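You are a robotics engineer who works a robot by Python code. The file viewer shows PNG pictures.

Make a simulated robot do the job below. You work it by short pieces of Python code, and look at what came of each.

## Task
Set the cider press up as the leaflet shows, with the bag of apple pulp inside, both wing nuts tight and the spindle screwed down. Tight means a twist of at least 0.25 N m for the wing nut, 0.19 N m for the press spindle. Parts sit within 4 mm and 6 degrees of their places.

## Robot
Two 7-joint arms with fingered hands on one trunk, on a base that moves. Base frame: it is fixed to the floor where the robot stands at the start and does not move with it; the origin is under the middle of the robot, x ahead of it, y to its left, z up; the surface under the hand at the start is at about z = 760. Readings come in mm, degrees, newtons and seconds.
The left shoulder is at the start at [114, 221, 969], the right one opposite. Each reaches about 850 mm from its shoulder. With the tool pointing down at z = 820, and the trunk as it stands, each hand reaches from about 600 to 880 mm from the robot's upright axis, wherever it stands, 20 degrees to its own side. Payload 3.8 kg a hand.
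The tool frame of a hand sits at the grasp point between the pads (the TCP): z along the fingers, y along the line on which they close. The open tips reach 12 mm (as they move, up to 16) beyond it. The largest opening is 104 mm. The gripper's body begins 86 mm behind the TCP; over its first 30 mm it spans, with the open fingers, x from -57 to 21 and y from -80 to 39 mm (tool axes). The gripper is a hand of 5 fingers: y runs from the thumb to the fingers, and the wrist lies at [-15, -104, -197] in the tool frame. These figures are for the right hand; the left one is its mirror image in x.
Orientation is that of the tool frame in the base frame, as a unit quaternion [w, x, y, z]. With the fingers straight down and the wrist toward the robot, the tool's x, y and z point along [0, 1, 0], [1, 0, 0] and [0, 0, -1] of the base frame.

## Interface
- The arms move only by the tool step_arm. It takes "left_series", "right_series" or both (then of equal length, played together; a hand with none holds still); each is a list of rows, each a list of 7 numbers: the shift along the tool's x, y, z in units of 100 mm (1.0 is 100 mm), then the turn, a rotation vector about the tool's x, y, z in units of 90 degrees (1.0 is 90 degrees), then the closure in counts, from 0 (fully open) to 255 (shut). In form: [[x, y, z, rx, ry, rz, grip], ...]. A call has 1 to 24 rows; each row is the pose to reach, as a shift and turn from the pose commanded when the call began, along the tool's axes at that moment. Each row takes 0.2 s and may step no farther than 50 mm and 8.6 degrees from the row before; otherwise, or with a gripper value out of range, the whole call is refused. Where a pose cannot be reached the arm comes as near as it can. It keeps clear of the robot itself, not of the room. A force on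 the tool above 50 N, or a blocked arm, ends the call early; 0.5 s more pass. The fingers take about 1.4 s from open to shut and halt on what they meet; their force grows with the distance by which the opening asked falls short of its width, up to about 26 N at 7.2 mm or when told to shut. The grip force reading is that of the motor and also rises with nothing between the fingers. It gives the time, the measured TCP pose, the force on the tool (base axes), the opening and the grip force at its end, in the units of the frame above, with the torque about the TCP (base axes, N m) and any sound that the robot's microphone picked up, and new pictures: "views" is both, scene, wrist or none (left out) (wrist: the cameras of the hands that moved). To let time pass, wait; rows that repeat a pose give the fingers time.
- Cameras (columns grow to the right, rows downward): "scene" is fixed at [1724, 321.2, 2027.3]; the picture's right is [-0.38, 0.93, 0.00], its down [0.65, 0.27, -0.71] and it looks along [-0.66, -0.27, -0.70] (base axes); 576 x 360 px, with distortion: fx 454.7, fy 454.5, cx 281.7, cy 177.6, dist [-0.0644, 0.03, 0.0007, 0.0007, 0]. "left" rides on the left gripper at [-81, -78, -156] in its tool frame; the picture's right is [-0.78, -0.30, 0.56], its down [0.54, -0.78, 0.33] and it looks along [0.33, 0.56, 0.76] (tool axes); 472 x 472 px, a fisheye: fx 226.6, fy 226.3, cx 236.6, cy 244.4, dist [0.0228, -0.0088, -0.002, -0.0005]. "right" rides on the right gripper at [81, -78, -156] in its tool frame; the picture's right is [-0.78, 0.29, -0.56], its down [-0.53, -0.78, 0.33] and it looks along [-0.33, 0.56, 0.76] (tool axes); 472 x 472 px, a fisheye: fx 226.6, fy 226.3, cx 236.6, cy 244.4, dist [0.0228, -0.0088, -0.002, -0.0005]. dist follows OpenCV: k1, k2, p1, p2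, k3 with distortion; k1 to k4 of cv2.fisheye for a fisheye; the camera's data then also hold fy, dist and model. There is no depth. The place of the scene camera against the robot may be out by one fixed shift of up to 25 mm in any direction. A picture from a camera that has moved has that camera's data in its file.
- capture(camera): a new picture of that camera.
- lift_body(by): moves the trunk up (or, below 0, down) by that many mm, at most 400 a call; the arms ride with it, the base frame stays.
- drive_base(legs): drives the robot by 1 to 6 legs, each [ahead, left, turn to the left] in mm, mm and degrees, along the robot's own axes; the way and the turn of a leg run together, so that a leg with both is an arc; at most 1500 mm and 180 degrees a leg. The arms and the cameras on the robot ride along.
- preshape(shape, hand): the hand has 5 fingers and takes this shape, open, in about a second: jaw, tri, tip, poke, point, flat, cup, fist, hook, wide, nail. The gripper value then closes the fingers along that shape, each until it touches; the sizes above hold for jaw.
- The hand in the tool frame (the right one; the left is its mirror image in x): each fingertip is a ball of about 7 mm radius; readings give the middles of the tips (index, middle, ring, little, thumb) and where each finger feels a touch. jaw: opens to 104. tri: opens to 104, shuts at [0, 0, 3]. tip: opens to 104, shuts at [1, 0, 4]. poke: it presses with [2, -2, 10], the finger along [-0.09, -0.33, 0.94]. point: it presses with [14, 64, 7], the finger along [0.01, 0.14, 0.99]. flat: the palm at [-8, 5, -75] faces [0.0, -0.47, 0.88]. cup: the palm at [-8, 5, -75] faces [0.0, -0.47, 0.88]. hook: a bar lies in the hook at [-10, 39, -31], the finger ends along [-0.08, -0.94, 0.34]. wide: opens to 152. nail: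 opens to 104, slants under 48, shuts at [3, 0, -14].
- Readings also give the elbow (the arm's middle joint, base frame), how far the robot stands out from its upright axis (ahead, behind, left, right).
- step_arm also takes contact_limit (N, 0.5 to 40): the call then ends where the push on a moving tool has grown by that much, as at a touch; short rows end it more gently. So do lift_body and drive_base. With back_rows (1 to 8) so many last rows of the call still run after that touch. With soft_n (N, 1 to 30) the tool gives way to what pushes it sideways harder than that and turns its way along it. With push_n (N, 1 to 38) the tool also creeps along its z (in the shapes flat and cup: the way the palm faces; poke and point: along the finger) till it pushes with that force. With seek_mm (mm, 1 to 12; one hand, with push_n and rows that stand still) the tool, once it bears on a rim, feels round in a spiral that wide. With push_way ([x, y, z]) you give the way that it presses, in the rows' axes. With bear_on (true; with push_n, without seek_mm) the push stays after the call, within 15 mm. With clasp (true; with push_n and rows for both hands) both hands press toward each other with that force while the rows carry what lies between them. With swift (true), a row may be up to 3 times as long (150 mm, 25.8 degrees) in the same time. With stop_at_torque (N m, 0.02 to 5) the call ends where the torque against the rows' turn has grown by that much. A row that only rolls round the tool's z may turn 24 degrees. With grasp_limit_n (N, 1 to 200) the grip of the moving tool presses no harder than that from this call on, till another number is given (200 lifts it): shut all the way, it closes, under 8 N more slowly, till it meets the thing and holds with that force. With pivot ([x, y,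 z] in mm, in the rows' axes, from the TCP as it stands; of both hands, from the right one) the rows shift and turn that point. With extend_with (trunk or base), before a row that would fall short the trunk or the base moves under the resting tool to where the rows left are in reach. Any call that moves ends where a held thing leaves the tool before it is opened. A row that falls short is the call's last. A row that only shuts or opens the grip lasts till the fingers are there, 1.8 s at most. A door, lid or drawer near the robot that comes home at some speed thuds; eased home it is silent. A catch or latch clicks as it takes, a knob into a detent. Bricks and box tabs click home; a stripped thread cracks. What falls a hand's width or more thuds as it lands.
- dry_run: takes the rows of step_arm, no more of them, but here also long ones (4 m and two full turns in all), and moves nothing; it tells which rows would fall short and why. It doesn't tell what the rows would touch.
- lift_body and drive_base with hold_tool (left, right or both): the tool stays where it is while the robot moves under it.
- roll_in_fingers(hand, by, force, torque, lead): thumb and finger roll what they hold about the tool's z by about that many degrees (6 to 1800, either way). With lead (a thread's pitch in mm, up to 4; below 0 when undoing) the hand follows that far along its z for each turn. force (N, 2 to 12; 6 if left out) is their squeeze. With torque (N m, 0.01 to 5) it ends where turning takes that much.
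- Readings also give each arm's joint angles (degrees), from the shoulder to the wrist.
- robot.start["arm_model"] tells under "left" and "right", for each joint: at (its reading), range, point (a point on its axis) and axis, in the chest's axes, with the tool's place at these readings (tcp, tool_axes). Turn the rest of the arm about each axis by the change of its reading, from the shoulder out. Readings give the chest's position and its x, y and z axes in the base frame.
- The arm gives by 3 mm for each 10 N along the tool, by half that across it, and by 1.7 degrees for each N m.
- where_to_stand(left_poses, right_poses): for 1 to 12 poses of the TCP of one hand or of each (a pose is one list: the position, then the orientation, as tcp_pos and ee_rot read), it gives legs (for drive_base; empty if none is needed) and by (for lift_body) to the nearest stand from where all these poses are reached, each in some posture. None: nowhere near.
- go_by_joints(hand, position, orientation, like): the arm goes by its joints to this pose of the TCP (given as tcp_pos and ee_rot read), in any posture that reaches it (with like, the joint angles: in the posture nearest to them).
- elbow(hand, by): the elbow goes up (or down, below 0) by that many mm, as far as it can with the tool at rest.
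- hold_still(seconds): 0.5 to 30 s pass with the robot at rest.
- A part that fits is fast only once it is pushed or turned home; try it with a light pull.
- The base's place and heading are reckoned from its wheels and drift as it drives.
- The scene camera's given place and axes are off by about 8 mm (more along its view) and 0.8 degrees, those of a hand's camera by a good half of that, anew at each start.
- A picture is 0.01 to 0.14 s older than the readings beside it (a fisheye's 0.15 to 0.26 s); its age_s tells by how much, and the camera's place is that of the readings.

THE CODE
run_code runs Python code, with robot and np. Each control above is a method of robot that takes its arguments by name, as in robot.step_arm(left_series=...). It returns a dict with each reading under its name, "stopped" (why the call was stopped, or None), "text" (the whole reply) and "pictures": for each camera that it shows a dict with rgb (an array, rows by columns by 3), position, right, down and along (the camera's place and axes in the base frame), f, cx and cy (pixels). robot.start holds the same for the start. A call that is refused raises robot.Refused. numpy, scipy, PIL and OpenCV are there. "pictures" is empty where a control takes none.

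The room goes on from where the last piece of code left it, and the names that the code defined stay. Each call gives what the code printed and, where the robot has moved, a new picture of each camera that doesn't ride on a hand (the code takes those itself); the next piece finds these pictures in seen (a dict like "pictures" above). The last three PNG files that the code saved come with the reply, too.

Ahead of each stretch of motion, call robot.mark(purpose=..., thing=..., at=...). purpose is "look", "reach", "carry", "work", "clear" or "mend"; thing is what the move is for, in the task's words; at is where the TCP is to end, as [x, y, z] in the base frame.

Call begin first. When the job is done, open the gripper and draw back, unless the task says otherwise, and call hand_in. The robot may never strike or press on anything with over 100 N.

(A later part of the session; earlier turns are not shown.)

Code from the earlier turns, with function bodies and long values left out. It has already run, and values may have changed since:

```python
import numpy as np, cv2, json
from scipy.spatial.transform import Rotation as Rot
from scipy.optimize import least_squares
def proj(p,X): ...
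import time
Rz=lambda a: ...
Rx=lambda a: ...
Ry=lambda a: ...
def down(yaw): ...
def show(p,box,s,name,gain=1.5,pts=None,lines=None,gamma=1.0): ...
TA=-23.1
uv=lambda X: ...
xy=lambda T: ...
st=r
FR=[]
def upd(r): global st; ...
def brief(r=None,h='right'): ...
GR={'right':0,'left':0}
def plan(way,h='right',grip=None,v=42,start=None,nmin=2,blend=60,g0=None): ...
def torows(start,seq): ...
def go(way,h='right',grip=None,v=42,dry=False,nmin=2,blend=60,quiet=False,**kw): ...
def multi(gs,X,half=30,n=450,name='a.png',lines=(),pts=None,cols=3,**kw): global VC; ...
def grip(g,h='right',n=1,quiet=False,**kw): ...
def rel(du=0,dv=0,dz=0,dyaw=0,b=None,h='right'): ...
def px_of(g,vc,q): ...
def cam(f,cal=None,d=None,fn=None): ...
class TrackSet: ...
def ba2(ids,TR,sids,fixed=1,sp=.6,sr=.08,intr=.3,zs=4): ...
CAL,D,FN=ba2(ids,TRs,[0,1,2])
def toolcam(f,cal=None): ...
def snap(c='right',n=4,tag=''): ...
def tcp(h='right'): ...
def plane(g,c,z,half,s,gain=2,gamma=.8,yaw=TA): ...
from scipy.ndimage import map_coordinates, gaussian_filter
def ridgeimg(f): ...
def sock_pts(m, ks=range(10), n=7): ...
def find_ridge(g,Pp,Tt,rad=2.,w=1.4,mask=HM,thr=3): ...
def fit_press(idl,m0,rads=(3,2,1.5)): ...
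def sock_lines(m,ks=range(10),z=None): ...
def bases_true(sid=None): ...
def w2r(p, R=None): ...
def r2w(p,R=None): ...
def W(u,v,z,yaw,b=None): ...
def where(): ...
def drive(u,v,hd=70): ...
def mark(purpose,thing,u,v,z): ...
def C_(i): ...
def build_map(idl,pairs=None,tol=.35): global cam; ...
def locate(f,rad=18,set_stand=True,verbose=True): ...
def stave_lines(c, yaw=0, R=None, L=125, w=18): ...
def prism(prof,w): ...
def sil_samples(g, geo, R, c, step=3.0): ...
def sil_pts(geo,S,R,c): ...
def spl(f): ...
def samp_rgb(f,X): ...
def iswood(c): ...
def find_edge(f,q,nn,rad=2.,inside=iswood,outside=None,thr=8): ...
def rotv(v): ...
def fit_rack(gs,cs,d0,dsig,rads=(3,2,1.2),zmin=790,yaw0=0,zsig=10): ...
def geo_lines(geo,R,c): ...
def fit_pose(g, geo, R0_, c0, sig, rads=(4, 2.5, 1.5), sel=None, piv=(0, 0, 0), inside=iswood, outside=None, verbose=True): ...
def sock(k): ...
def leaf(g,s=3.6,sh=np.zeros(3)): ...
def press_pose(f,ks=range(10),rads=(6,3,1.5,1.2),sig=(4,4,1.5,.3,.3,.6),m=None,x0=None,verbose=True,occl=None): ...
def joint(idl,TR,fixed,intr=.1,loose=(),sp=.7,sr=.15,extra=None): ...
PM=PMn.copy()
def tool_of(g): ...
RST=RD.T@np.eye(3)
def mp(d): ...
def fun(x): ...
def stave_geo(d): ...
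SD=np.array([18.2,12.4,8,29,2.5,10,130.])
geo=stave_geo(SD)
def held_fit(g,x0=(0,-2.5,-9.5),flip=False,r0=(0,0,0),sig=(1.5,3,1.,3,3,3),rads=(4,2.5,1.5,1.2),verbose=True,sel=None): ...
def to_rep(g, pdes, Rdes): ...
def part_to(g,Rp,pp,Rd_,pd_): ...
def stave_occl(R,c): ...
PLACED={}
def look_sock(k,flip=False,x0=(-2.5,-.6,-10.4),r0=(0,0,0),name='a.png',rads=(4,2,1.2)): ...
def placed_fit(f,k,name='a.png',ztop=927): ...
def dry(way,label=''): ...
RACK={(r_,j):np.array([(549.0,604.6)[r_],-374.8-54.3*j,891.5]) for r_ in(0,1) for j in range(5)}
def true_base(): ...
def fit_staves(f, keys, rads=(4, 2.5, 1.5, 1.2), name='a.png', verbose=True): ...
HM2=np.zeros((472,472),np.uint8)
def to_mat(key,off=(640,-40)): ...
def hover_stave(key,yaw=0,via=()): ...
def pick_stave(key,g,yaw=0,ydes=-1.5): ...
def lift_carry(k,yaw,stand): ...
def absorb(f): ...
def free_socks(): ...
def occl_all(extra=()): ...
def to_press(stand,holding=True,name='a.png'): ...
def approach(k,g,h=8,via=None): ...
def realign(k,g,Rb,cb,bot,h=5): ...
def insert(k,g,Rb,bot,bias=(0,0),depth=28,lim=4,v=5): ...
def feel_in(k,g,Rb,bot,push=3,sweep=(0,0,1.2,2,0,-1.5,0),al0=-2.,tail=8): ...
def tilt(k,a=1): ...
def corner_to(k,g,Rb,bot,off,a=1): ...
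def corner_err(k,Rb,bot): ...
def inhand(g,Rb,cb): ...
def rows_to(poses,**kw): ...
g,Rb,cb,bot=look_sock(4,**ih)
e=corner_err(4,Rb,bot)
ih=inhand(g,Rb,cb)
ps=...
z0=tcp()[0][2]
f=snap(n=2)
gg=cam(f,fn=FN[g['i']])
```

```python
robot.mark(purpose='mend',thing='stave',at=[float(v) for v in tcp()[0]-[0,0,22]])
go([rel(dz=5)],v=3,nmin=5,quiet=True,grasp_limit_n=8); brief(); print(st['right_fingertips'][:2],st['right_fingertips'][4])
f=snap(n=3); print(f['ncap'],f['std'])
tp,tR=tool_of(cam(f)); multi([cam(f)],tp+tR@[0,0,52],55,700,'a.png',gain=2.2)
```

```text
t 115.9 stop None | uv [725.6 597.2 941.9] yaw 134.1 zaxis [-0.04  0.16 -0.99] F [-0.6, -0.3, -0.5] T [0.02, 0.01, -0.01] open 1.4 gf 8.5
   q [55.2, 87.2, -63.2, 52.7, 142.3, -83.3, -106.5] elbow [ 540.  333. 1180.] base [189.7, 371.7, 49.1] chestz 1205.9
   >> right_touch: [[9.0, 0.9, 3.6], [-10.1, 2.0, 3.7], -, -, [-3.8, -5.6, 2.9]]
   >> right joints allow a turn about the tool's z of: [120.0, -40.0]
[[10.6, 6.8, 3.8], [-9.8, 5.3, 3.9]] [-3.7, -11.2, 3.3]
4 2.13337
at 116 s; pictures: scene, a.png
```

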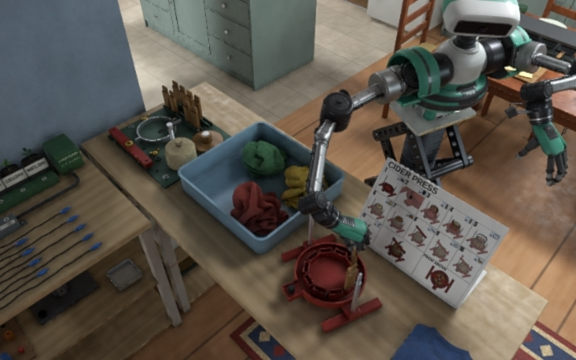

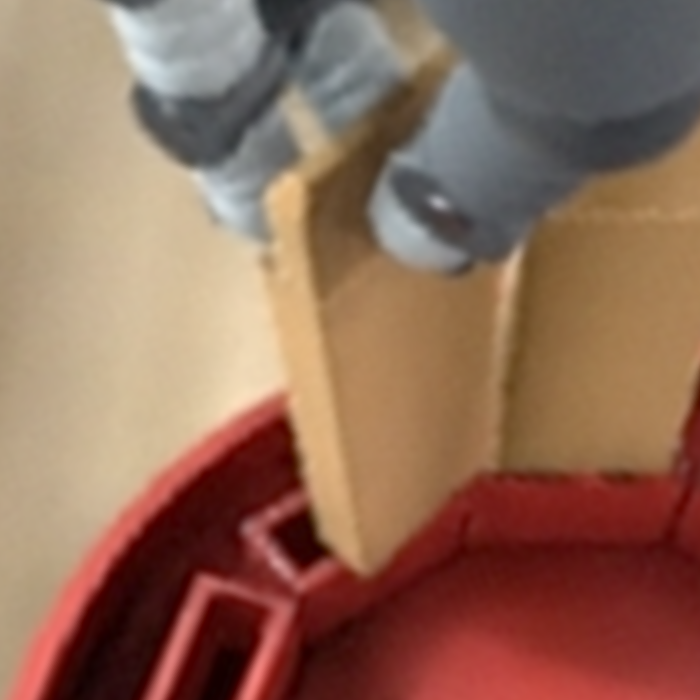

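```python
def held_fit(g,x0=(0,-1,-10.5),flip=False,r0=(0,0,0),sig=(1.5,3,.5,3,3,4),rads=(4,2.5,1.5,1.2),verbose=True,sel=None,ret=False):
    tp,tR=tool_of(g); Rn=tR@RST@(Rz(180) if flip else np.eye(3)); R0_=Rn@rotv(r0); c0=tp+tR@np.array(x0,float); x=np.zeros(6); sig=np.array(sig,float); piv=np.array([0,0,-14.])
    def unp(x):
        R=R0_@rotv(x[3:]); return R,c0+R0_@(x[:3]+piv)-R@piv
    w,tb,tt,hs,tf,cd,L=SD; sg=-1 if flip else 1
    E=np.c_[np.full(20,(-tt/2+tb) if flip else -tt/2),np.full(20,sg*w),np.linspace(-hs-8,-L+6,20)]
    for rad in rads:
        R,c=unp(x); S=sil_samples(g,geo,R,c); X=sil_pts(geo,S,R,c); nn=np.array([s[4] for s in S]); q0=proj(g,X)
        q,ok=find_edge(FR[g['i']],q0,nn,rad); Lc=(X-c)@R; Lt=(X-tp)@tR
        ok&=~((Lt[:,0]<-8)&(Lt[:,2]<38)); ok&=~((Lt[:,2]<6)&(Lt[:,0]<2))
        if sel is not None: ok&=sel(X)
        S=[s for s,o in zip(S,ok) if o]; q=q[ok]; nn=nn[ok]; wt=np.where(Lc[ok][:,2]<-L+1,1.5,1)
        if len(S)<5: return (None,None,None,0) if ret else (R,c,c+R@[2.2,0,-L])
        e0=proj(g,E@R.T+c); t=e0[-1]-e0[0]; en=np.tile(np.array([-t[1],t[0]])/np.linalg.norm(t),(20,1))
        eq,eok=find_edge(FR[g['i']],e0,en,min(rad,2.5),outside=iswood,thr=6)
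        def fun(x):
            R,c=unp(x); r=np.r_[((proj(g,sil_pts(geo,S,R,c))-q)*nn).sum(1),((proj(g,E@R.T+c)-eq)*en).sum(1)[eok]]/max(.35,rad/4)
            return np.r_[np.sign(r)*np.sqrt(2*np.log1p(r*r/2))*np.r_[wt,np.full(eok.sum(),.7)],x/sig]
        sol=least_squares(fun,x,x_scale=np.minimum(sig,1),max_nfev=12); x=sol.x
    R,c=unp(x); bot=c+R@[(tb-tt)/2,0,-L]; score=np.exp(-sol.fun[:-6]**2/2).sum()
    if verbose: print('held: top',tR.T@(c-tp),'foot',tR.T@(bot-tp),'rot',Rot.from_matrix(Rn.T@R).as_rotvec(degrees=True),'n',len(S),eok.sum(),'score',round(score,1))
    return (R,c,bot,score) if ret else (R,c,bot)
ZT=[-11.]
def held(g,flip=False,prev=None,verbose=True):
    best=None; starts=[((-1.5,-.5),(a,b,y)) for a in(-3,1,5) for b in(-2,2,6) for y in (-4,3)]
    if prev: starts=[(prev['x0'][:2],prev['r0'])]+starts
    for n,(x0,r0) in enumerate(starts):
        o=held_fit(g,(x0[0],x0[1],ZT[0]),flip,r0,verbose=False,ret=True,rads=(4,2,1.2))
        if best is None or o[3]>best[3]: best=o
        if best[3]>68: break
    tp,tR=tool_of(g); Rn=tR@RST@(Rz(180) if flip else np.eye(3)); x0=tR.T@(best[1]-tp); r0=Rot.from_matrix(Rn.T@best[0]).as_rotvec(degrees=True)
    R,c,bot=held_fit(g,(x0[0],x0[1],ZT[0]),flip,r0,verbose=verbose,rads=(1.5,1.2)); IH.update(x0=tR.T@(c-tp),r0=Rot.from_matrix(Rn.T@R).as_rotvec(degrees=True))
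    return R,c,bot
IH={}
def look_sock(k,flip=False,name='a.png',rads=(4,2,1.2),f=None):
    f=f or snap(tag='sock%d'%k,n=4); g=cam(f); Rb,cb,bot=held(g,flip,dict(IH) or None,verbose=False)
    FN[f['i']],_=press_pose(f,ks=free_socks(),rads=rads,occl=occl_all([(Rb,cb)]))
    g=C_(f['i']); Rb,cb,bot=held(g,flip,dict(IH)); cs_,Rs_=sock(k)
    print('foot - socket (out, along, up)',Rs_.T@(bot-cs_),'turn',Rot.from_matrix(Rs_.T@Rb).as_rotvec(degrees=True))
    if name: multi([g],bot+[0,0,30],55,640,name,gain=2.4,lines=geo_lines(geo,Rb,cb)+sock_lines(PM))
    return g,Rb,cb,bot
ZT[0]=-12; t0=time.time(); g,Rb,cb,bot=look_sock(4); print(time.time()-t0)
```

```text
frame 58 fn [-2.12 -2.27 -2.35  0.32 -0.06  0.01] n 155 med 0.12
held: top [ -3.91   0.91 -11.98] foot [-11.7   -7.74 117.52] rot [-3.42  4.81  0.64] n 55 19 score 59.0
foot - socket (out, along, up) [-6.61 -7.43  4.78] turn [-8.23 -4.09  7.68]
16.015313148498535
at 116 s; pictures: a.png
```

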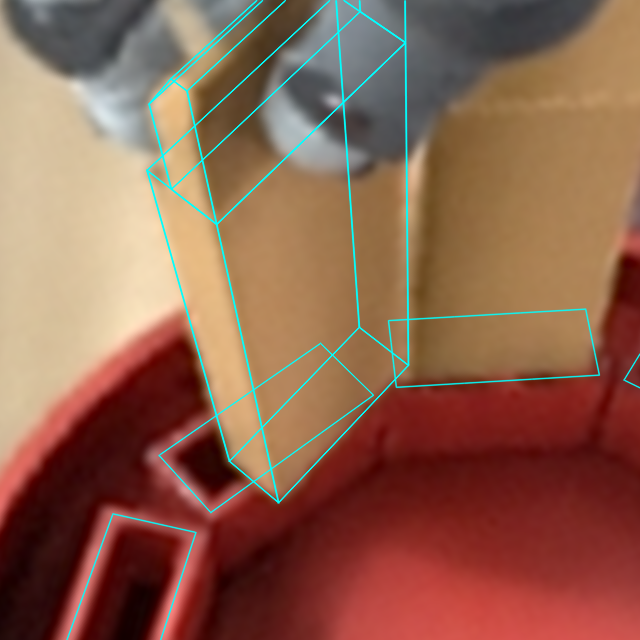

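```python
AL,BE=5,5
go([corner_to(4,g,Rb,bot,[1,-2,3.5])],v=20,nmin=3,quiet=True); print(st['right_fingertips'][:2],st['right_fingertips'][4])
g,Rb,cb,bot=look_sock(4); e=corner_err(4,Rb,bot)
```

```text
[[9.1, 6.5, 4.0], [-8.4, 5.7, 3.2]] [-2.8, -11.0, 3.0]
frame 59 fn [-0.87 -1.93 -2.52  0.42 -0.06 -0.02] n 161 med 0.11
held: top [ -2.22  -0.1  -12.12] foot [-10.93  -4.39 117.53] rot [-3.88  2.71 -4.32] n 67 19 score 73.7
foot - socket (out, along, up) [ 4.4  -0.65  6.89] turn [-5.14 -7.24 -5.1 ]
corner - socket corner [ 6.79 -0.78  4.56]
at 117 s; pictures: scene, a.png
```

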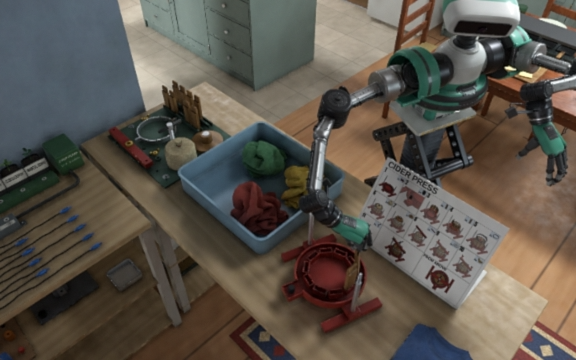

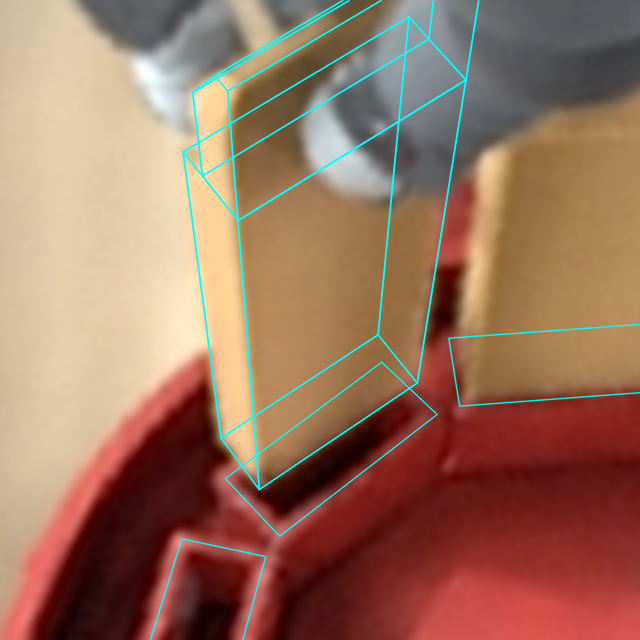

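```python
for i in range(3):
    upd(robot.hold_still(seconds=.6)); f=snap(n=2); print(st['time_s'],f['ncap'],round(float(f['std']),2),st['right_grip_force'],st['right_opening'],st['right_fingertips'][:2],st['right_fingertips'][4],st['right_touch'])
    held(cam(f),prev=dict(IH))
```

```text
117.9 3 2.6 7.6 1.6 [[9.1, 6.5, 4.0], [-8.4, 5.7, 3.2]] [0.5, -10.6, 3.0] [[10.1, 2.8, 3.6], [-9.0, 1.2, 2.5], None, None, [-1.0, -6.0, 3.7]]
held: top [ -1.12  -0.67 -12.14] foot [ -8.63  -2.33 117.65] rot [-3.29  1.52 -6.04] n 63 19 score 72.4
118.5 3 2.51 7.8 1.6 [[9.1, 6.5, 4.0], [-8.4, 5.7, 3.2]] [0.5, -10.6, 3.0] [[9.4, 1.8, 4.0], [-9.2, 1.2, 2.5], None, None, [0.3, -5.7, 3.7]]
held: top [ -0.96  -0.81 -12.32] foot [ -8.49  -2.38 117.47] rot [-3.3   1.48 -6.29] n 63 19 score 69.9
119.1 3 1.88 8.2 1.6 [[9.1, 6.5, 4.0], [-8.4, 5.7, 3.2]] [0.5, -10.6, 3.0] [[9.1, 2.7, 3.9], [-8.0, 0.7, 3.2], None, None, [0.2, -6.3, 4.0]]
held: top [ -1.48  -0.75 -12.2 ] foot [ -3.76  -2.28 117.79] rot [-0.99  1.6  -4.93] n 63 20 score 69.5
at 119 s; pictures: scene
```

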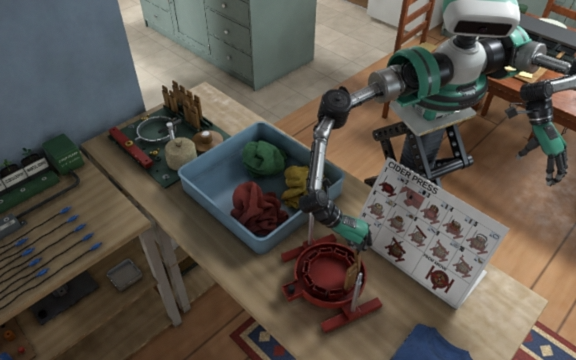

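```python
g,Rb,cb,bot=look_sock(4,name=None); e=corner_err(4,Rb,bot)
AL,BE=7,5
rows_to([corner_to(4,g,Rb,bot,o) for o in ([(e[0]+1.5)/2,(e[1]-2.5)/2,4],[1.5,-2.5,3],[1.5,-2.5,1.5],[1.5,-2.5,0],[1.5,-2.5,-1.5],[1.5,-2.5,-2.5])],contact_limit=3)
g,Rb,cb,bot=look_sock(4); e=corner_err(4,Rb,bot)
```

```text
frame 63 fn [-0.99 -1.41 -2.27  0.28 -0.06 -0.08] n 162 med 0.12
held: top [ -1.25  -0.74 -12.26] foot [ -3.77  -2.33 117.73] rot [-1.1   1.62 -4.83] n 63 20 score 68.8
foot - socket (out, along, up) [6.27 5.9  6.93] turn [-2.37 -8.25 -5.37]
corner - socket corner [8.71 5.86 5.4 ]
    None F [-0.2, 0.0, -1.0] z 936.9 []
frame 64 fn [-0.09 -2.89 -0.77  0.4  -0.09 -0.02] n 150 med 0.12
held: top [ -1.45  -0.89 -12.28] foot [ -3.52  -1.99 117.72] rot [-0.89  1.41 -5.15] n 69 20 score 75.4
foot - socket (out, along, up) [ 1.47 -1.14  1.38] turn [-4.51 -7.45 -0.58]
corner - socket corner [ 2.4  -1.66 -0.84]
at 121 s; pictures: scene, a.png
```

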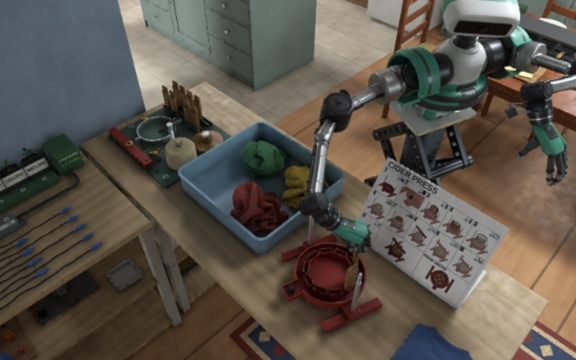

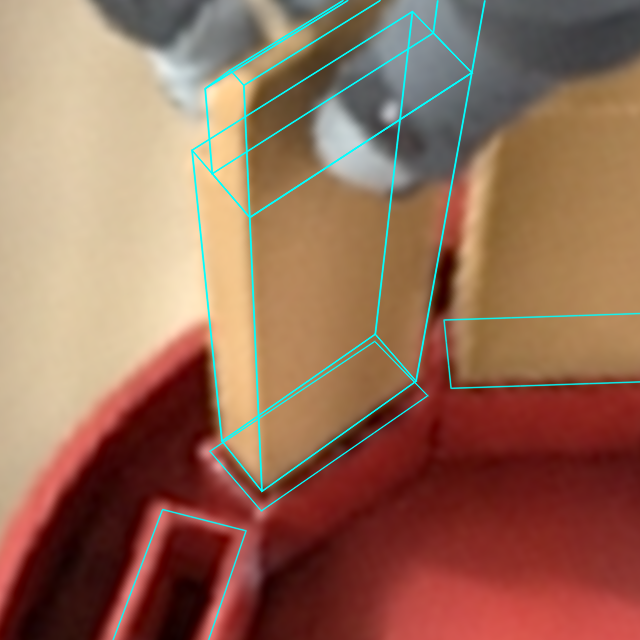

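```python
def sink(k,g,Rb,bot,e,lim=4):
    first=[((e[0]+0.2)/2,(e[1]+0)/2,min(e[2],0)-.4),1]
    ps=[corner_to(k,g,Rb,bot,o,a) for o,a in (first,([0,.3,-2],1),([-.3,.8,-3.5],1),([-.3,.8,-5.5],.9),([-.2,.6,-7.5],.6),([0,.3,-10],.3),([.6,-.5,-13],0),([.6,-.5,-18],0),([.6,-.5,-23],0),([.6,-.5,-28],0))]
    z0=tcp()[0][2]; rows_to(ps,contact_limit=lim)
    f=snap(n=3,tag='sunk'); dep=(bot-sock(k)[0])[2]-(z0-f['tp'][2]); print('TCP z',round(f['tp'][2],1),'foot about',round(dep,1))
    gg=cam(f,fn=FN[g['i']]); multi([gg],sock(k)[0]+[0,0,20],50,500,'b.png',gain=2.4); return f,dep
f,dep=sink(4,g,Rb,bot,e)
```

```text
stopped in row 10 (right han F [-0.8, 0.1, -2.0] z 917.7 []
TCP z 917.4 foot about -18.3
at 124 s; pictures: scene, b.png
```

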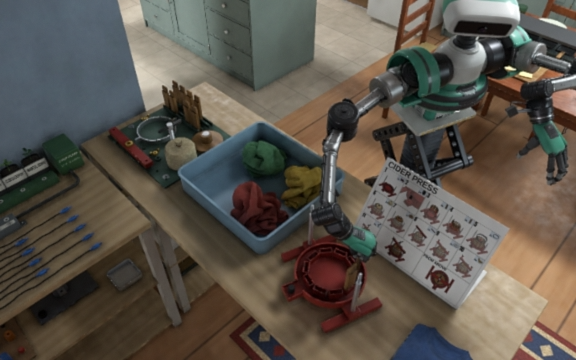

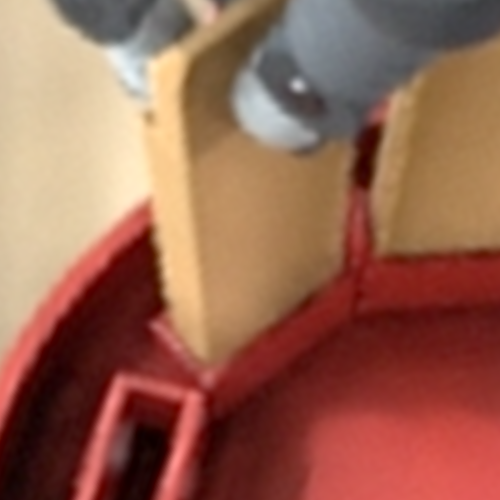

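```python
def release_and_leave(k,nxt_off=(640,-40),nyaw=0,z=1025):
    b=true_base(); t=np.r_[b[:2]+nxt_off,z]; mark('clear','stave',*t)
    grip(190,quiet=True); f=snap(tag='rel',n=3)
    try: placed_fit(f,k,name='b.png',ztop=925)
    except Exception as ex:
        print(ex); cs_,Rs_=sock(k); PLACED[k]=(Rs_,np.r_[(cs_+Rs_@[-2.2,0,0])[:2],925])
    w=where(); yaw=(w[3]+140)%360-140
    way=[rel(dz=z-10-w[2],b=20)]
    if abs(yaw-nyaw)>150: way.append(W((w[0]+t[0])/2,(w[1]+t[1])/2,z,(yaw+nyaw)/2,0))
    go(way+[W(*t,nyaw)],quiet=True); print(st['stopped'],st['right_joint angles'])
release_and_leave(4)
key=(0,1); to_mat(key); g=hover_stave(key)
```

```text
frame 66 fn [-0.5   0.05 -1.58  0.16 -0.03 -0.01] n 150 med 0.11
fit [-0.24 -0.33 -2.91  0.1   0.29  0.34] n 44 med 0.16
top [726.73 586.94 922.1 ] lean [ 0.35 -0.54 -2.9 ]
None [74.7, 146.7, -80.2, 130.3, 67.3, -59.4, 67.7]
t 134.5 stop None | uv [ 586.5 -398.2 1020.5] yaw 1.8 zaxis [ 0. -0. -1.] F [0.1, 0.5, -0.2] T [0.03, -0.01, 0.02] open 24.8 gf 0.0
   q [74.7, 146.7, -80.2, 130.3, 67.3, -59.3, 67.6] elbow [ 280. -668. 1282.] base [-197.2, -323.9, 49.3] chestz 1200.4
base [ -54.31 -375.3    72.4 ] sid 7
frame 67 inl 264 near 10 med 0.45 drift [-35.13  -3.92  -2.12] fn [-0.    0.01  0.7   0.04 -0.07 -0.  ]
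[ 556.09 -414.55 1019.36   -0.44] [ -83.8  -369.02   70.28]
t 136.5 stop None | uv [ 580.7 -413.7  930.9] yaw 2.3 zaxis [-0. -0. -1.] F [0.8, 0.4, -0.3] T [0.0, 0.02, -0.01] open 26.3 gf 0.2
   q [76.5, 144.1, -97.4, 129.8, 50.4, -50.4, 76.5] elbow [ 291. -667. 1261.] base [-197.1, -323.8, 49.3] chestz 1200.3
   >> right joints allow a turn about the tool's z of: [110.0, -30.0]
frame 68 inl 226 near 10 med 0.43 drift [-35.13  -3.92  -2.12] fn [-0.26  0.28 -0.51 -0.08 -0.03 -0.04]
rack fit [-0.18 -0.71 -1.43 -0.05  0.06  0.3 ] n 131 med 0.18
at 136 s; pictures: scene, b.png, a.png
```

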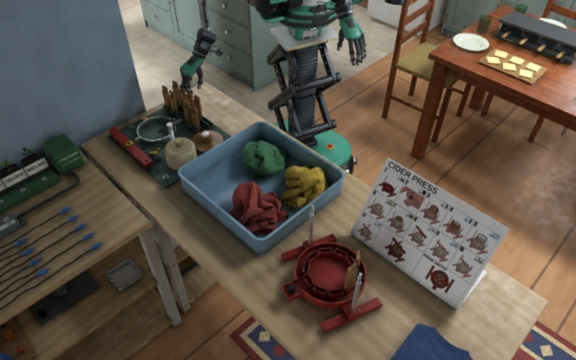

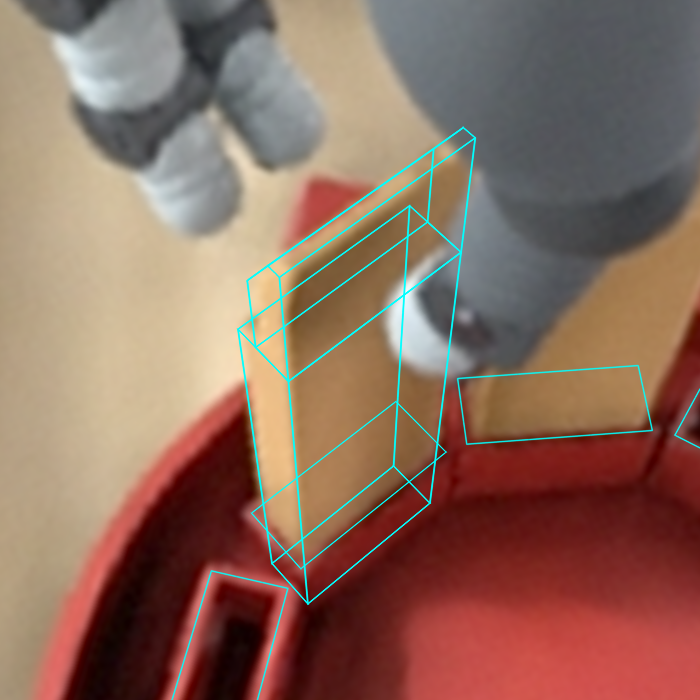

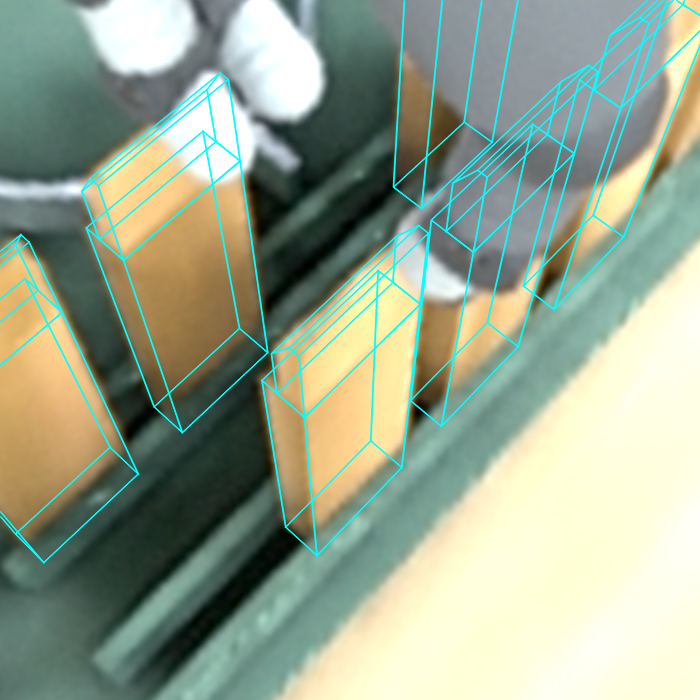

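```python
def pick_stave(key,g,yaw=0,ydes=-1.5,ztop=-14,lim=9):
    s=xy(RACK[key]); Rt=down(TA+yaw); tg=to_rep(g,s-Rt@[0,ydes,ztop],Rt); p0=tcp()[0]
    go([(np.r_[tg[0][:2],p0[2]-18],tg[1],8),tg],v=18,quiet=True)
    grip(255,grasp_limit_n=lim,quiet=True)
    f=snap(tag='stave held',n=2); print('at',where(),st['right_touch'],st['right_grip_force']); ZT[0]=f['tp'][2]-893.; print('ZT',ZT[0])
    return f
f=pick_stave(key,g); RACK.pop(key)
way=lift_carry(5,161,(30,420)); dry(way+[(way[-1][0]-[0,0,210],way[-1][1])])
```

```text
at [ 550.38 -428.22  879.77   -0.37] [[9.0, -0.9, 4.6], None, None, None, [0.4, -6.8, 4.7]] 9.2
ZT -13.228527887837117
 23 right hand would fall short: row 3, 4, 5, 6, 18 (row 3: joint 2 at its end (1 is at the shoulder); short by 50.0 mm and 0.0 degrees; another posture of the arm reaches the last pose; with extend_with the robot looks for a place from which the rows are in reach)
at 139 s; pictures: scene
```

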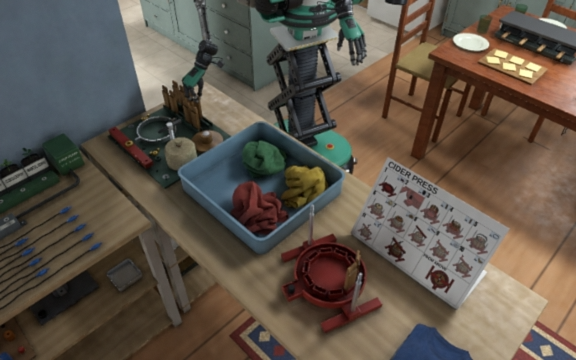

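```python
def lift_carry(k,yaw,stand,z=1068):
    c=uv(sock(k)[0]); mark('carry','stave',c[0],c[1],915); c=c.copy()
    if abs(c[0]-724)<80: c[0]=644 if c[0]<745 else 804
    b=true_base(); w=where(); tgt=np.r_[c[:2]-np.array(stand[:2])+b[:2],z]
    way=[rel(dz=150,b=25),W(tgt[0],tgt[1],tgt[2],yaw)]
    if abs(yaw-w[3])>150: way=[way[0],W((w[0]+tgt[0])/2,(w[1]+tgt[1])/2,z-10,(yaw+w[3])/2,0),way[1]]
    return way
def dry_place(k,yaw,stand,way):
    c=uv(sock(k)[0]); b=true_base(); t=c[:2]-np.array(stand[:2])+b[:2]; Rt=Rz(TA+yaw)@Ry(-7)@Rx(-5)@RST.T
    dry(way+[W(*t,1060,yaw),w2r(xy([*t,940]),Rt),W(*t,912,yaw)],'place')
go([rel(dz=150)],dry=True,v=30)
way=lift_carry(5,161,(30,420)); dry_place(5,161,(30,420),way)
start,seq=plan(way); print(len(seq)); print(robot.dry_run(right_series=torows(start,seq[:24]))['text'])
```

```text
6 rows: right hand would fall short: row 4, 5, 6 (row 4: joint 2 at its end (1 is at the shoulder); short by 15.0 mm and 0.0 degrees; another posture of the arm reaches the last pose; with extend_with the robot looks for a place from which the rows are in reach)
right fingertips at the last pose, as now bent (base frame): [[381.0, -601.0, 1025.0], [376.0, -619.0, 1027.0], [357.0, -629.0, 1085.0], [352.0, -639.0, 1091.0], [362.0, -603.0, 1026.0]]
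place 23 right hand would fall short: row 3, 4, 5, 6, 7 (row 3: joint 2 at its end (1 is at the shoulder); short by 51.0 mm and 0.0 degrees; another posture of the arm reaches the last pose; with extend_with the robot looks for a place from which the rows are in reach)
27
right hand would fall short: row 3, 4, 5, 6, 7, 8, 9, 10, 11, 12 (row 3: joint 2 at its end (1 is at the shoulder); short by 11.0 mm and 0.0 degrees; another posture of the arm reaches the last pose; with extend_with the robot looks for a place from which the rows are in reach)
right fingertips at the last pose, as now bent (base frame): [[407.0, -445.0, 1061.0], [421.0, -434.0, 1063.0], [442.0, -437.0, 1122.0], [452.0, -432.0, 1128.0], [423.0, -454.0, 1062.0]]
at 139 s; pictures: scene
```

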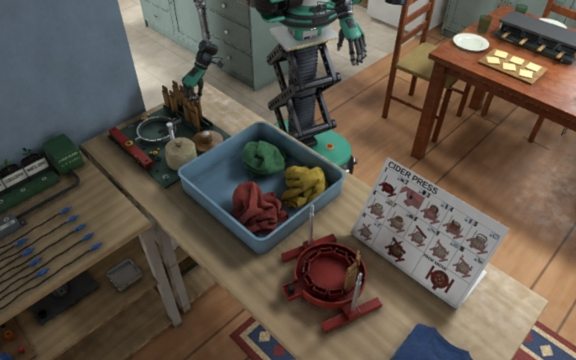

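```python
def lift_carry(k,yaw,stand,z=1068,dv=100):
    c=uv(sock(k)[0]); mark('carry','stave',c[0],c[1],915); c=c.copy()
    if abs(c[0]-724)<80: c[0]=644 if c[0]<745 else 804
    b=true_base(); w=where(); tgt=np.r_[c[:2]-np.array(stand[:2])+b[:2],z]
    way=[rel(dz=55,b=15),rel(dv=dv,dz=155,b=15)]; w[1]+=dv
    if abs(yaw-w[3])>150: way.append(W((w[0]+tgt[0])/2,(w[1]+tgt[1])/2,z-10,(yaw+w[3])/2,0))
    return way+[W(tgt[0],tgt[1],tgt[2],yaw)]
way=lift_carry(5,161,(30,400)); start,seq=plan(way); print(len(seq)); print(robot.dry_run(right_series=torows(start,seq[:24]))['text']); dry_place(5,161,(30,400),way)
```

```text
28
every row is in reach
right fingertips at the last pose, as now bent (base frame): [[416.0, -421.0, 1060.0], [432.0, -412.0, 1062.0], [452.0, -418.0, 1121.0], [462.0, -415.0, 1127.0], [431.0, -433.0, 1061.0]]
place 24 every row is in reach
at 139 s; pictures: scene
```

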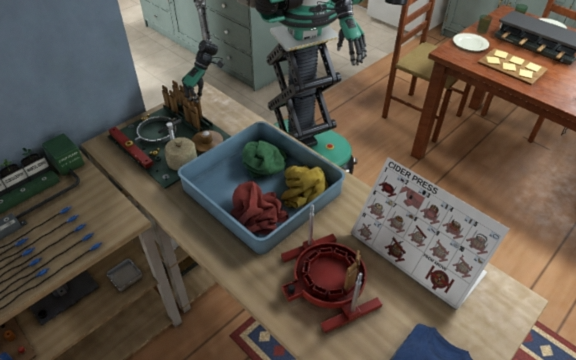

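```python
def to_press(stand,holding=True,name=None):
    drive(*stand); f=snap(tag='press arrive',n=3); locate(f,rad=25); g=C_(f['i']); ex=[]
    if holding: IH.clear(); Rb,cb,bot=held(g); ex=[(Rb,cb)]
    FN[f['i']]=np.zeros(6); FN[f['i']],_=press_pose(f,ks=free_socks(),rads=(8,3,1.5,1.2),sig=(8,8,1,.2,.2,1),occl=occl_all(ex)); absorb(f); g=C_(f['i']); print(where(),true_base())
    if name: multi([g],np.r_[PM[:2],850],150,600,name,gain=2.2,lines=sock_lines(PM))
    return g
def approach(k,g,h=7):
    Rb,cb,bot=held(g,prev=dict(IH),verbose=False); tg=corner_to(k,g,Rb,bot,[1.5,-2,h]); p0=tcp()[0]
    top=corner_to(k,g,Rb,bot,[0,1,128]); go([top+(20,),tg],v=32,quiet=True); print(st['stopped'],st['right_force'],st['right_joint angles'])
    g,Rb,cb,bot=look_sock(k); e=corner_err(k,Rb,bot); return g,Rb,cb,bot,e
go(way,quiet=True); print(st['stopped'],st['right_touch'])
g=to_press((30,400),name='b.png')
g,Rb,cb,bot,e=approach(5,g)
```

```text
None [[8.5, 0.6, 4.9], [-10.6, 1.5, 1.9], None, None, [0.4, -5.4, 4.0]]
t 152.4 stop None | uv [ 646.7  575.  1074.6] yaw 161.9 zaxis [-0.  0. -1.] F [-0.2, -0.1, 0.4] T [0.04, -0.01, 0.01] open 0.0 gf 8.5
   q [91.9, 90.0, -74.7, 73.9, 124.3, -109.2, -96.7] elbow [ 541.  308. 1202.] base [197.1, 365.8, 48.3] chestz 1204.8
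   >> right_touch: [[9.2, 0.9, 4.0], [-8.7, 2.2, 3.2], -, -, [-0.3, -5.7, 4.0]]
base [ 37.78 413.8   71.4 ] sid 8
frame 70 inl 74 near 70 med 0.4 drift [ -8.85 -29.09  -2.16] fn [-0.   -0.   -0.63  0.01 -0.1   0.  ]
held: top [ -2.4   -0.94 -13.22] foot [ -1.28   1.08 116.77] rot [ 0.5   0.08 -0.39] n 31 14 score 40.4
frame 70 fn [ 0.5  -0.5  -0.2   0.06 -0.    0.03] n 158 med 0.1
[ 651.53  543.09 1072.86  159.79] [ 36.07 406.06  69.26]
None [-0.6, -0.2, -0.4] [74.4, 80.5, -79.1, 47.0, 132.6, -102.9, -126.4]
frame 71 fn [-1.83 -2.33 -0.19  0.16 -0.17  0.05] n 146 med 0.19
held: top [ -3.72   0.66 -13.18] foot [ -1.18   1.09 116.81] rot [1.07 0.73 4.47] n 72 0 score 55.6
foot - socket (out, along, up) [0.54 0.06 7.14] turn [-4.98 -5.85  4.69]
corner - socket corner [-0.21 -1.1   4.88]
at 155 s; pictures: scene, b.png, a.png
```

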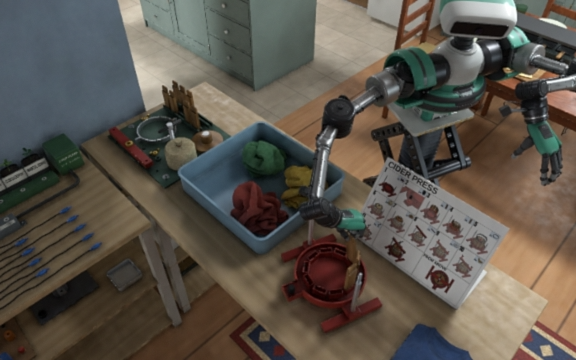

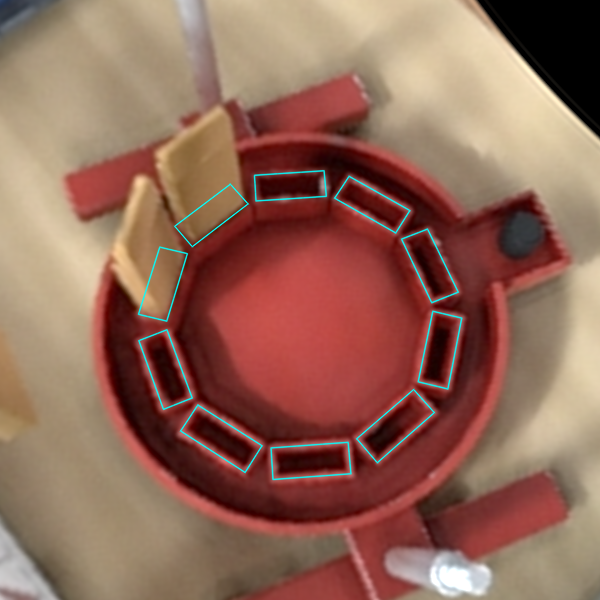

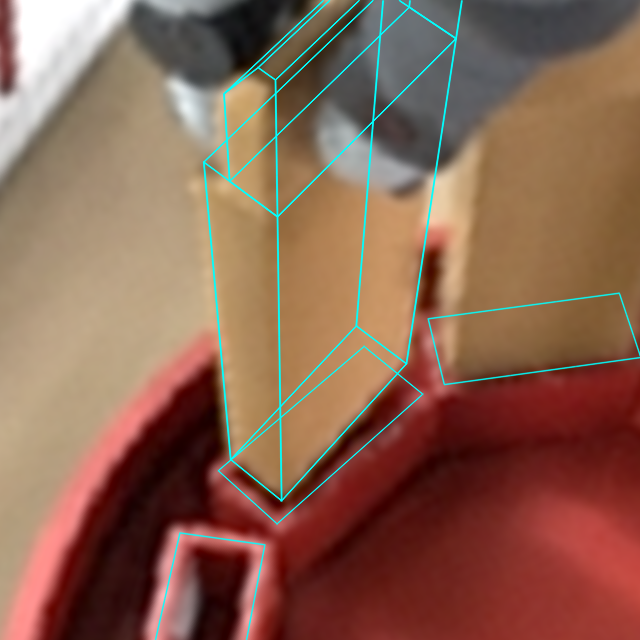

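```python
def dip(k,g,Rb,bot,e,o=(1.3,-2.2)):
    zs=[max(e[2]-1,2.5),2.]+[0,-1.5,-2.8]
    ps=[corner_to(k,g,Rb,bot,[o[0],o[1],z]) for z in zs]
    rows_to(ps,contact_limit=3)
    g,Rb,cb,bot=look_sock(k); e=corner_err(k,Rb,bot); return g,Rb,cb,bot,e
g,Rb,cb,bot,e=dip(5,g,Rb,bot,e)
```

```text
None F [0.6, -0.9, 0.1] z 935.2 []
frame 72 fn [-1.66 -3.02 -0.61  0.29 -0.17  0.03] n 144 med 0.19
held: top [ -3.21   0.71 -13.36] foot [ -1.21   0.92 116.64] rot [0.84 0.85 3.58] n 62 2 score 47.5
foot - socket (out, along, up) [ 1.12 -3.15 -0.18] turn [-5.35 -7.2  -1.14]
corner - socket corner [ 2.23 -3.65 -2.63]
at 156 s; pictures: scene, a.png
```

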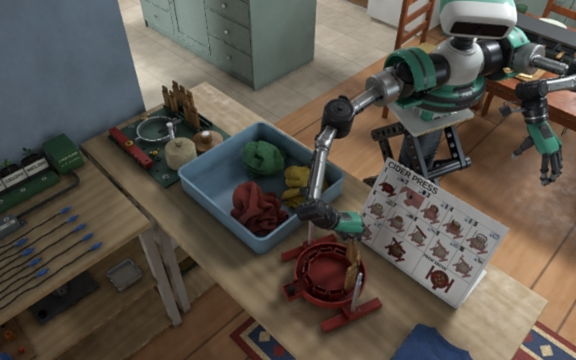

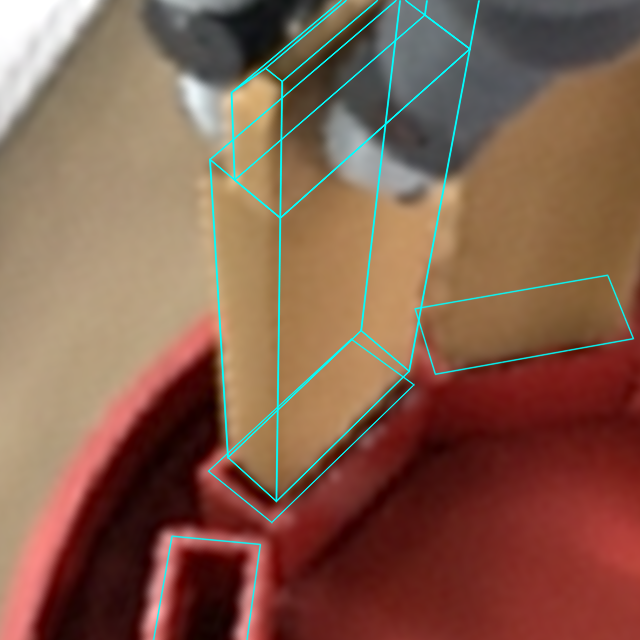

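```python
def sink(k,g,Rb,bot,e,lim=4):
    z=min(e[2],-.5)
    ps=[corner_to(k,g,Rb,bot,o,a) for o,a in (([e[0]*.45,e[1]*.45,z],1),([-.2,.5,z-.7],1),([-.3,.8,z-2],1),([-.3,.8,z-4],.9),([-.2,.6,z-6],.6),([0,.3,z-8.5],.3),([.6,-.5,-14],0),([.6,-.5,-19],0),([.6,-.5,-24],0),([.6,-.5,-29],0))]
    z0=tcp()[0][2]; rows_to(ps,contact_limit=lim)
    f=snap(n=3,tag='sunk'); dep=(bot-sock(k)[0])[2]-(z0-f['tp'][2]); print('TCP z',round(f['tp'][2],1),'foot about',round(dep,1))
    gg=cam(f,fn=FN[g['i']]); multi([gg],sock(k)[0]+[0,0,20],50,400,'b.png',gain=2.4); return f,dep
f,dep=sink(5,g,Rb,bot,e)
```

```text
stopped in row 10 (right han F [-0.1, 0.7, -0.8] z 914.6 []
TCP z 913.1 foot about -21.1
at 159 s; pictures: scene, b.png
```

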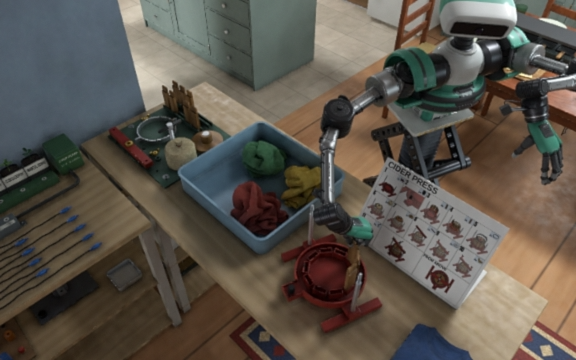

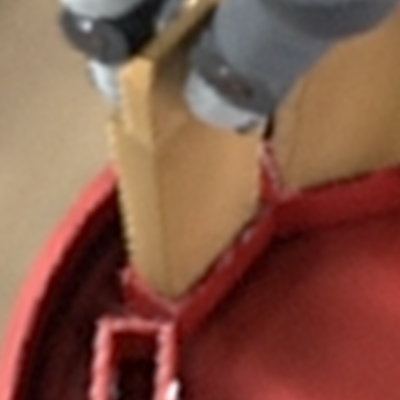

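```python
b=true_base(); off=np.array([590,50]); t=b[:2]+off
dry([rel(dz=100),W(*t,1025,180),W(*t,878,180),W(*t,1030,180)],'flip pick')
release_and_leave(5,nxt_off=off,nyaw=180)
```

```text
flip pick 10 every row is in reach
frame 74 fn [-1.51 -2.41 -1.47  0.4  -0.22  0.16] n 139 med 0.18
fit [ 0.24  0.3  -5.84  0.85  0.56 -0.48] n 55 med 0.21
top [697.88 551.5  919.17] lean [ 1.35 -1.39 -5.83]
None [81.7, 102.8, -76.2, 86.7, 124.2, -111.6, -120.1]
at 163 s; pictures: scene, b.png
```

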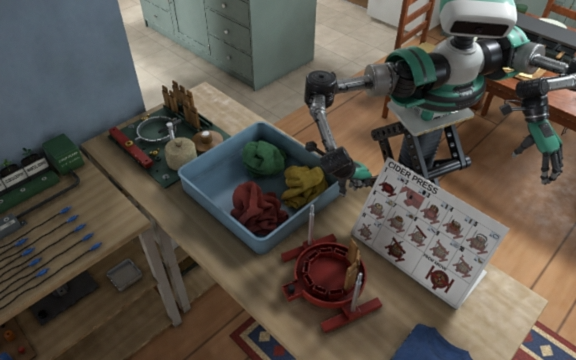

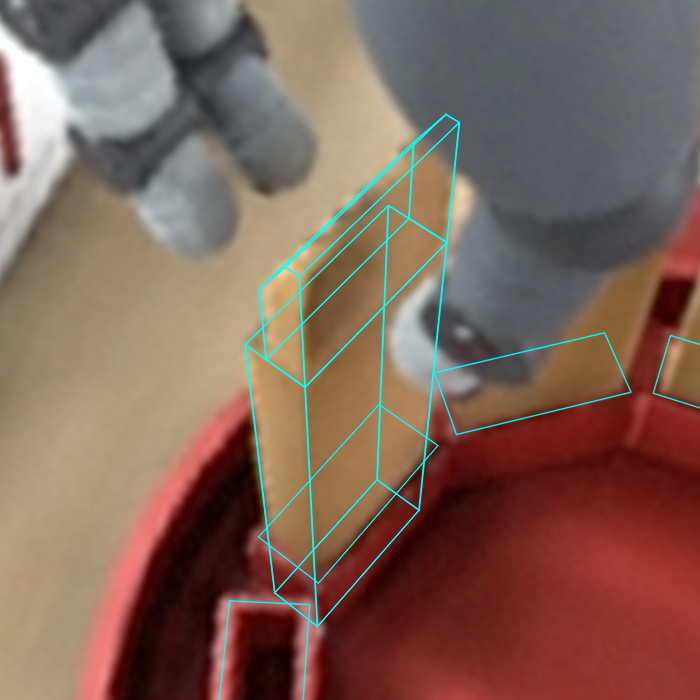

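```python
def coarse_rack(f,R=24,step=2):
    wood=iswood(gaussian_filter(f['f32'],(.7,.7,0))).astype(np.float32)*2-1; wood*=HM2>0
    g=cam(f,fn=FN.get(f['i'])); V=np.vstack([V for V,F in geo]); V=V.copy(); V[:,2]=np.maximum(V[:,2],-112); best=(-1e9,0,0)
    for dx in np.arange(-R,R+.1,step):
        for dy in np.arange(-R,R+.1,step):
            m=np.zeros((472,472),np.uint8)
            for k in RACK: cv2.fillConvexPoly(m,cv2.convexHull(np.round(proj(g,V@Rz(TA).T+xy(RACK[k])-[dx,dy,0])*8).astype(np.int32)),1,shift=3)
            s=wood[m>0].sum()/max(1,((m>0)&(HM2>0)).sum())**.5
            if s>best[0]: best=(s,dx,dy)
    x=FN.get(f['i'],np.zeros(6)).copy(); x[:3]+=bases_true(f['sid'])[0].T@[best[1],best[2],0]; FN[f['i']]=x; print('coarse',best)
key=(1,0); s=RACK[key]; mark('reach','stave',s[0],s[1],880)
drive(s[0]-off[0],s[1]-off[1]); f=snap(tag='mat arrive flip',n=3); coarse_rack(f); g=fit_staves(f,list(RACK),name=None); absorb(f); print(where(),true_base())
show(C_(f['i']),(0,0,472,472),2,'a.png',1.6,gamma=.85,lines=sum([geo_lines(geo,Rz(TA),xy(RACK[k])) for k in RACK],[]))
```

```text
t 168.1 stop None | uv [ 628.8 -350.4 1019.8] yaw 182.5 zaxis [-0. -0. -1.] F [-0.6, -0.1, -0.1] T [0.01, 0.02, 0.04] open 26.6 gf 0.0
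   q [81.6, 102.7, -76.2, 86.6, 124.4, -111.6, -120.0] elbow [ 526. -587. 1213.] base [-135.7, -405.5, 48.6] chestz 1200.7
base [  34.27 -426.23   71.7 ] sid 9
coarse (np.float64(41.68079723135613), np.float64(10.0), np.float64(2.0))
rack fit [-0.13 -0.05  2.35 -0.03  0.03 -0.31] n 197 med 0.19
[ 606.48 -371.82 1020.24  180.01] [   9.71 -423.9    69.25]
at 168 s; pictures: scene, a.png
```

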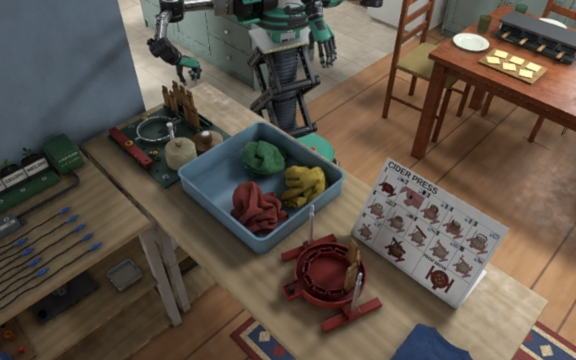

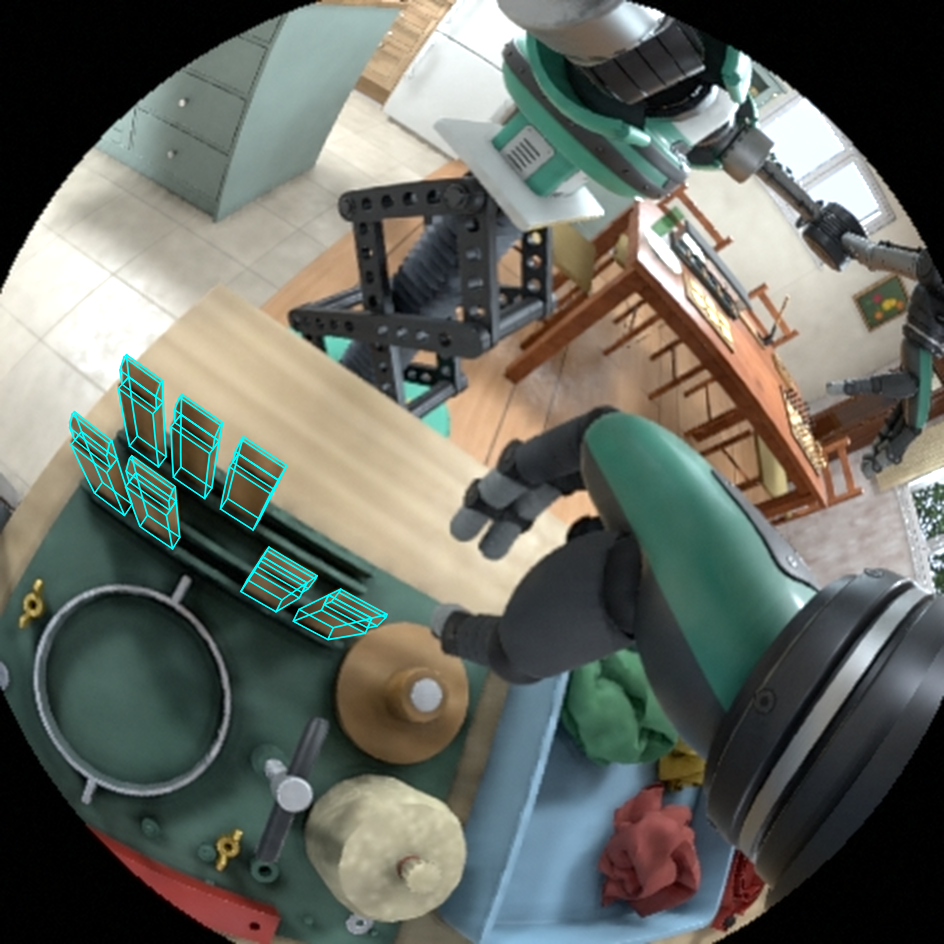

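```python
def hover_stave(key,yaw=0,via=(),loc=True):
    s=RACK[key]; go(list(via)+[W(s[0]+1.5*np.cos(np.radians(yaw)),s[1],925,yaw)],grip=185,v=38,quiet=True); print(st['stopped'],st['right_joint angles'])
    f=snap(tag='hover stave',n=3); FN[f['i']]=np.zeros(6); coarse_rack(f,R=6,step=1.5)
    keys=[key]+[k for k in RACK if k!=key and abs(RACK[k][1]-s[1])<120]
    return fit_staves(f,keys,rads=(3,2,1.2))
key=(1,1); g=hover_stave(key,yaw=180)
```

```text
None [75.7, 109.5, -88.4, 89.6, 124.0, -98.8, -133.4]
coarse (np.float64(70.30489288659909), np.float64(-3.0), np.float64(0.0))
rack fit [ 2.01  1.88  0.99  0.03 -0.08  0.51] n 181 med 0.3
at 170 s; pictures: scene, a.png
```

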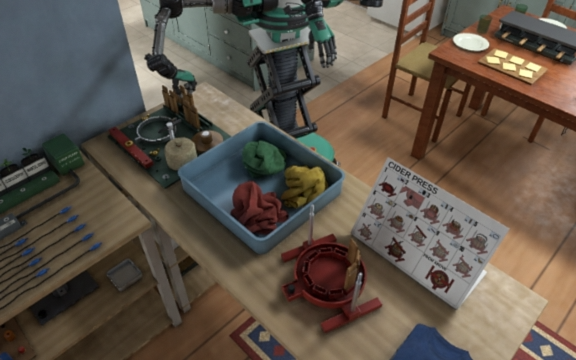

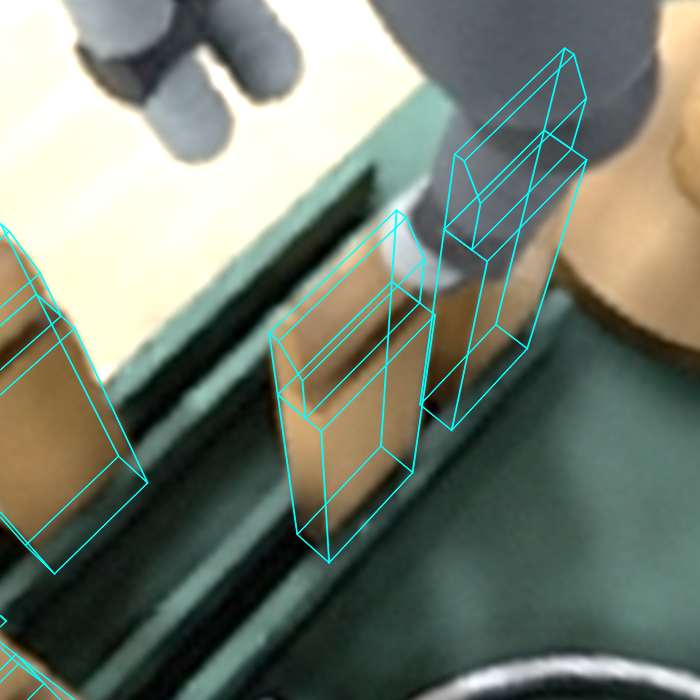

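```python
f=pick_stave(key,g,yaw=180,ztop=-12); RACK.pop(key)
way=lift_carry(6,17,(30,400),dv=0); start,seq=plan(way); print(len(seq)); print(robot.dry_run(right_series=torows(start,seq[:24]))['text']); dry_place_=lambda k,yaw,stand,way:dry(way+[W(*(uv(sock(k)[0])[:2]-np.array(stand)+true_base()[:2]),z,yaw) for z in (1060,912)],'place')
dry_place_(6,17,(30,400),way)
tp,tR=tool_of(cam(f)); multi([cam(f)],tp+tR@[0,0,52],55,600,'a.png',gain=2.2)
```

```text
at [ 604.43 -430.78  876.98  179.56] [[8.0, 4.1, 4.3], [-8.3, 4.5, 3.7], None, None, [0.3, -5.5, 5.1]] 9.2
ZT -16.016216263178194
27
every row is in reach
right fingertips at the last pose, as now bent (base frame): [[478.0, -526.0, 1062.0], [482.0, -542.0, 1062.0], [469.0, -562.0, 1124.0], [471.0, -573.0, 1131.0], [462.0, -538.0, 1064.0]]
place 23 every row is in reach
at 173 s; pictures: scene, a.png
```

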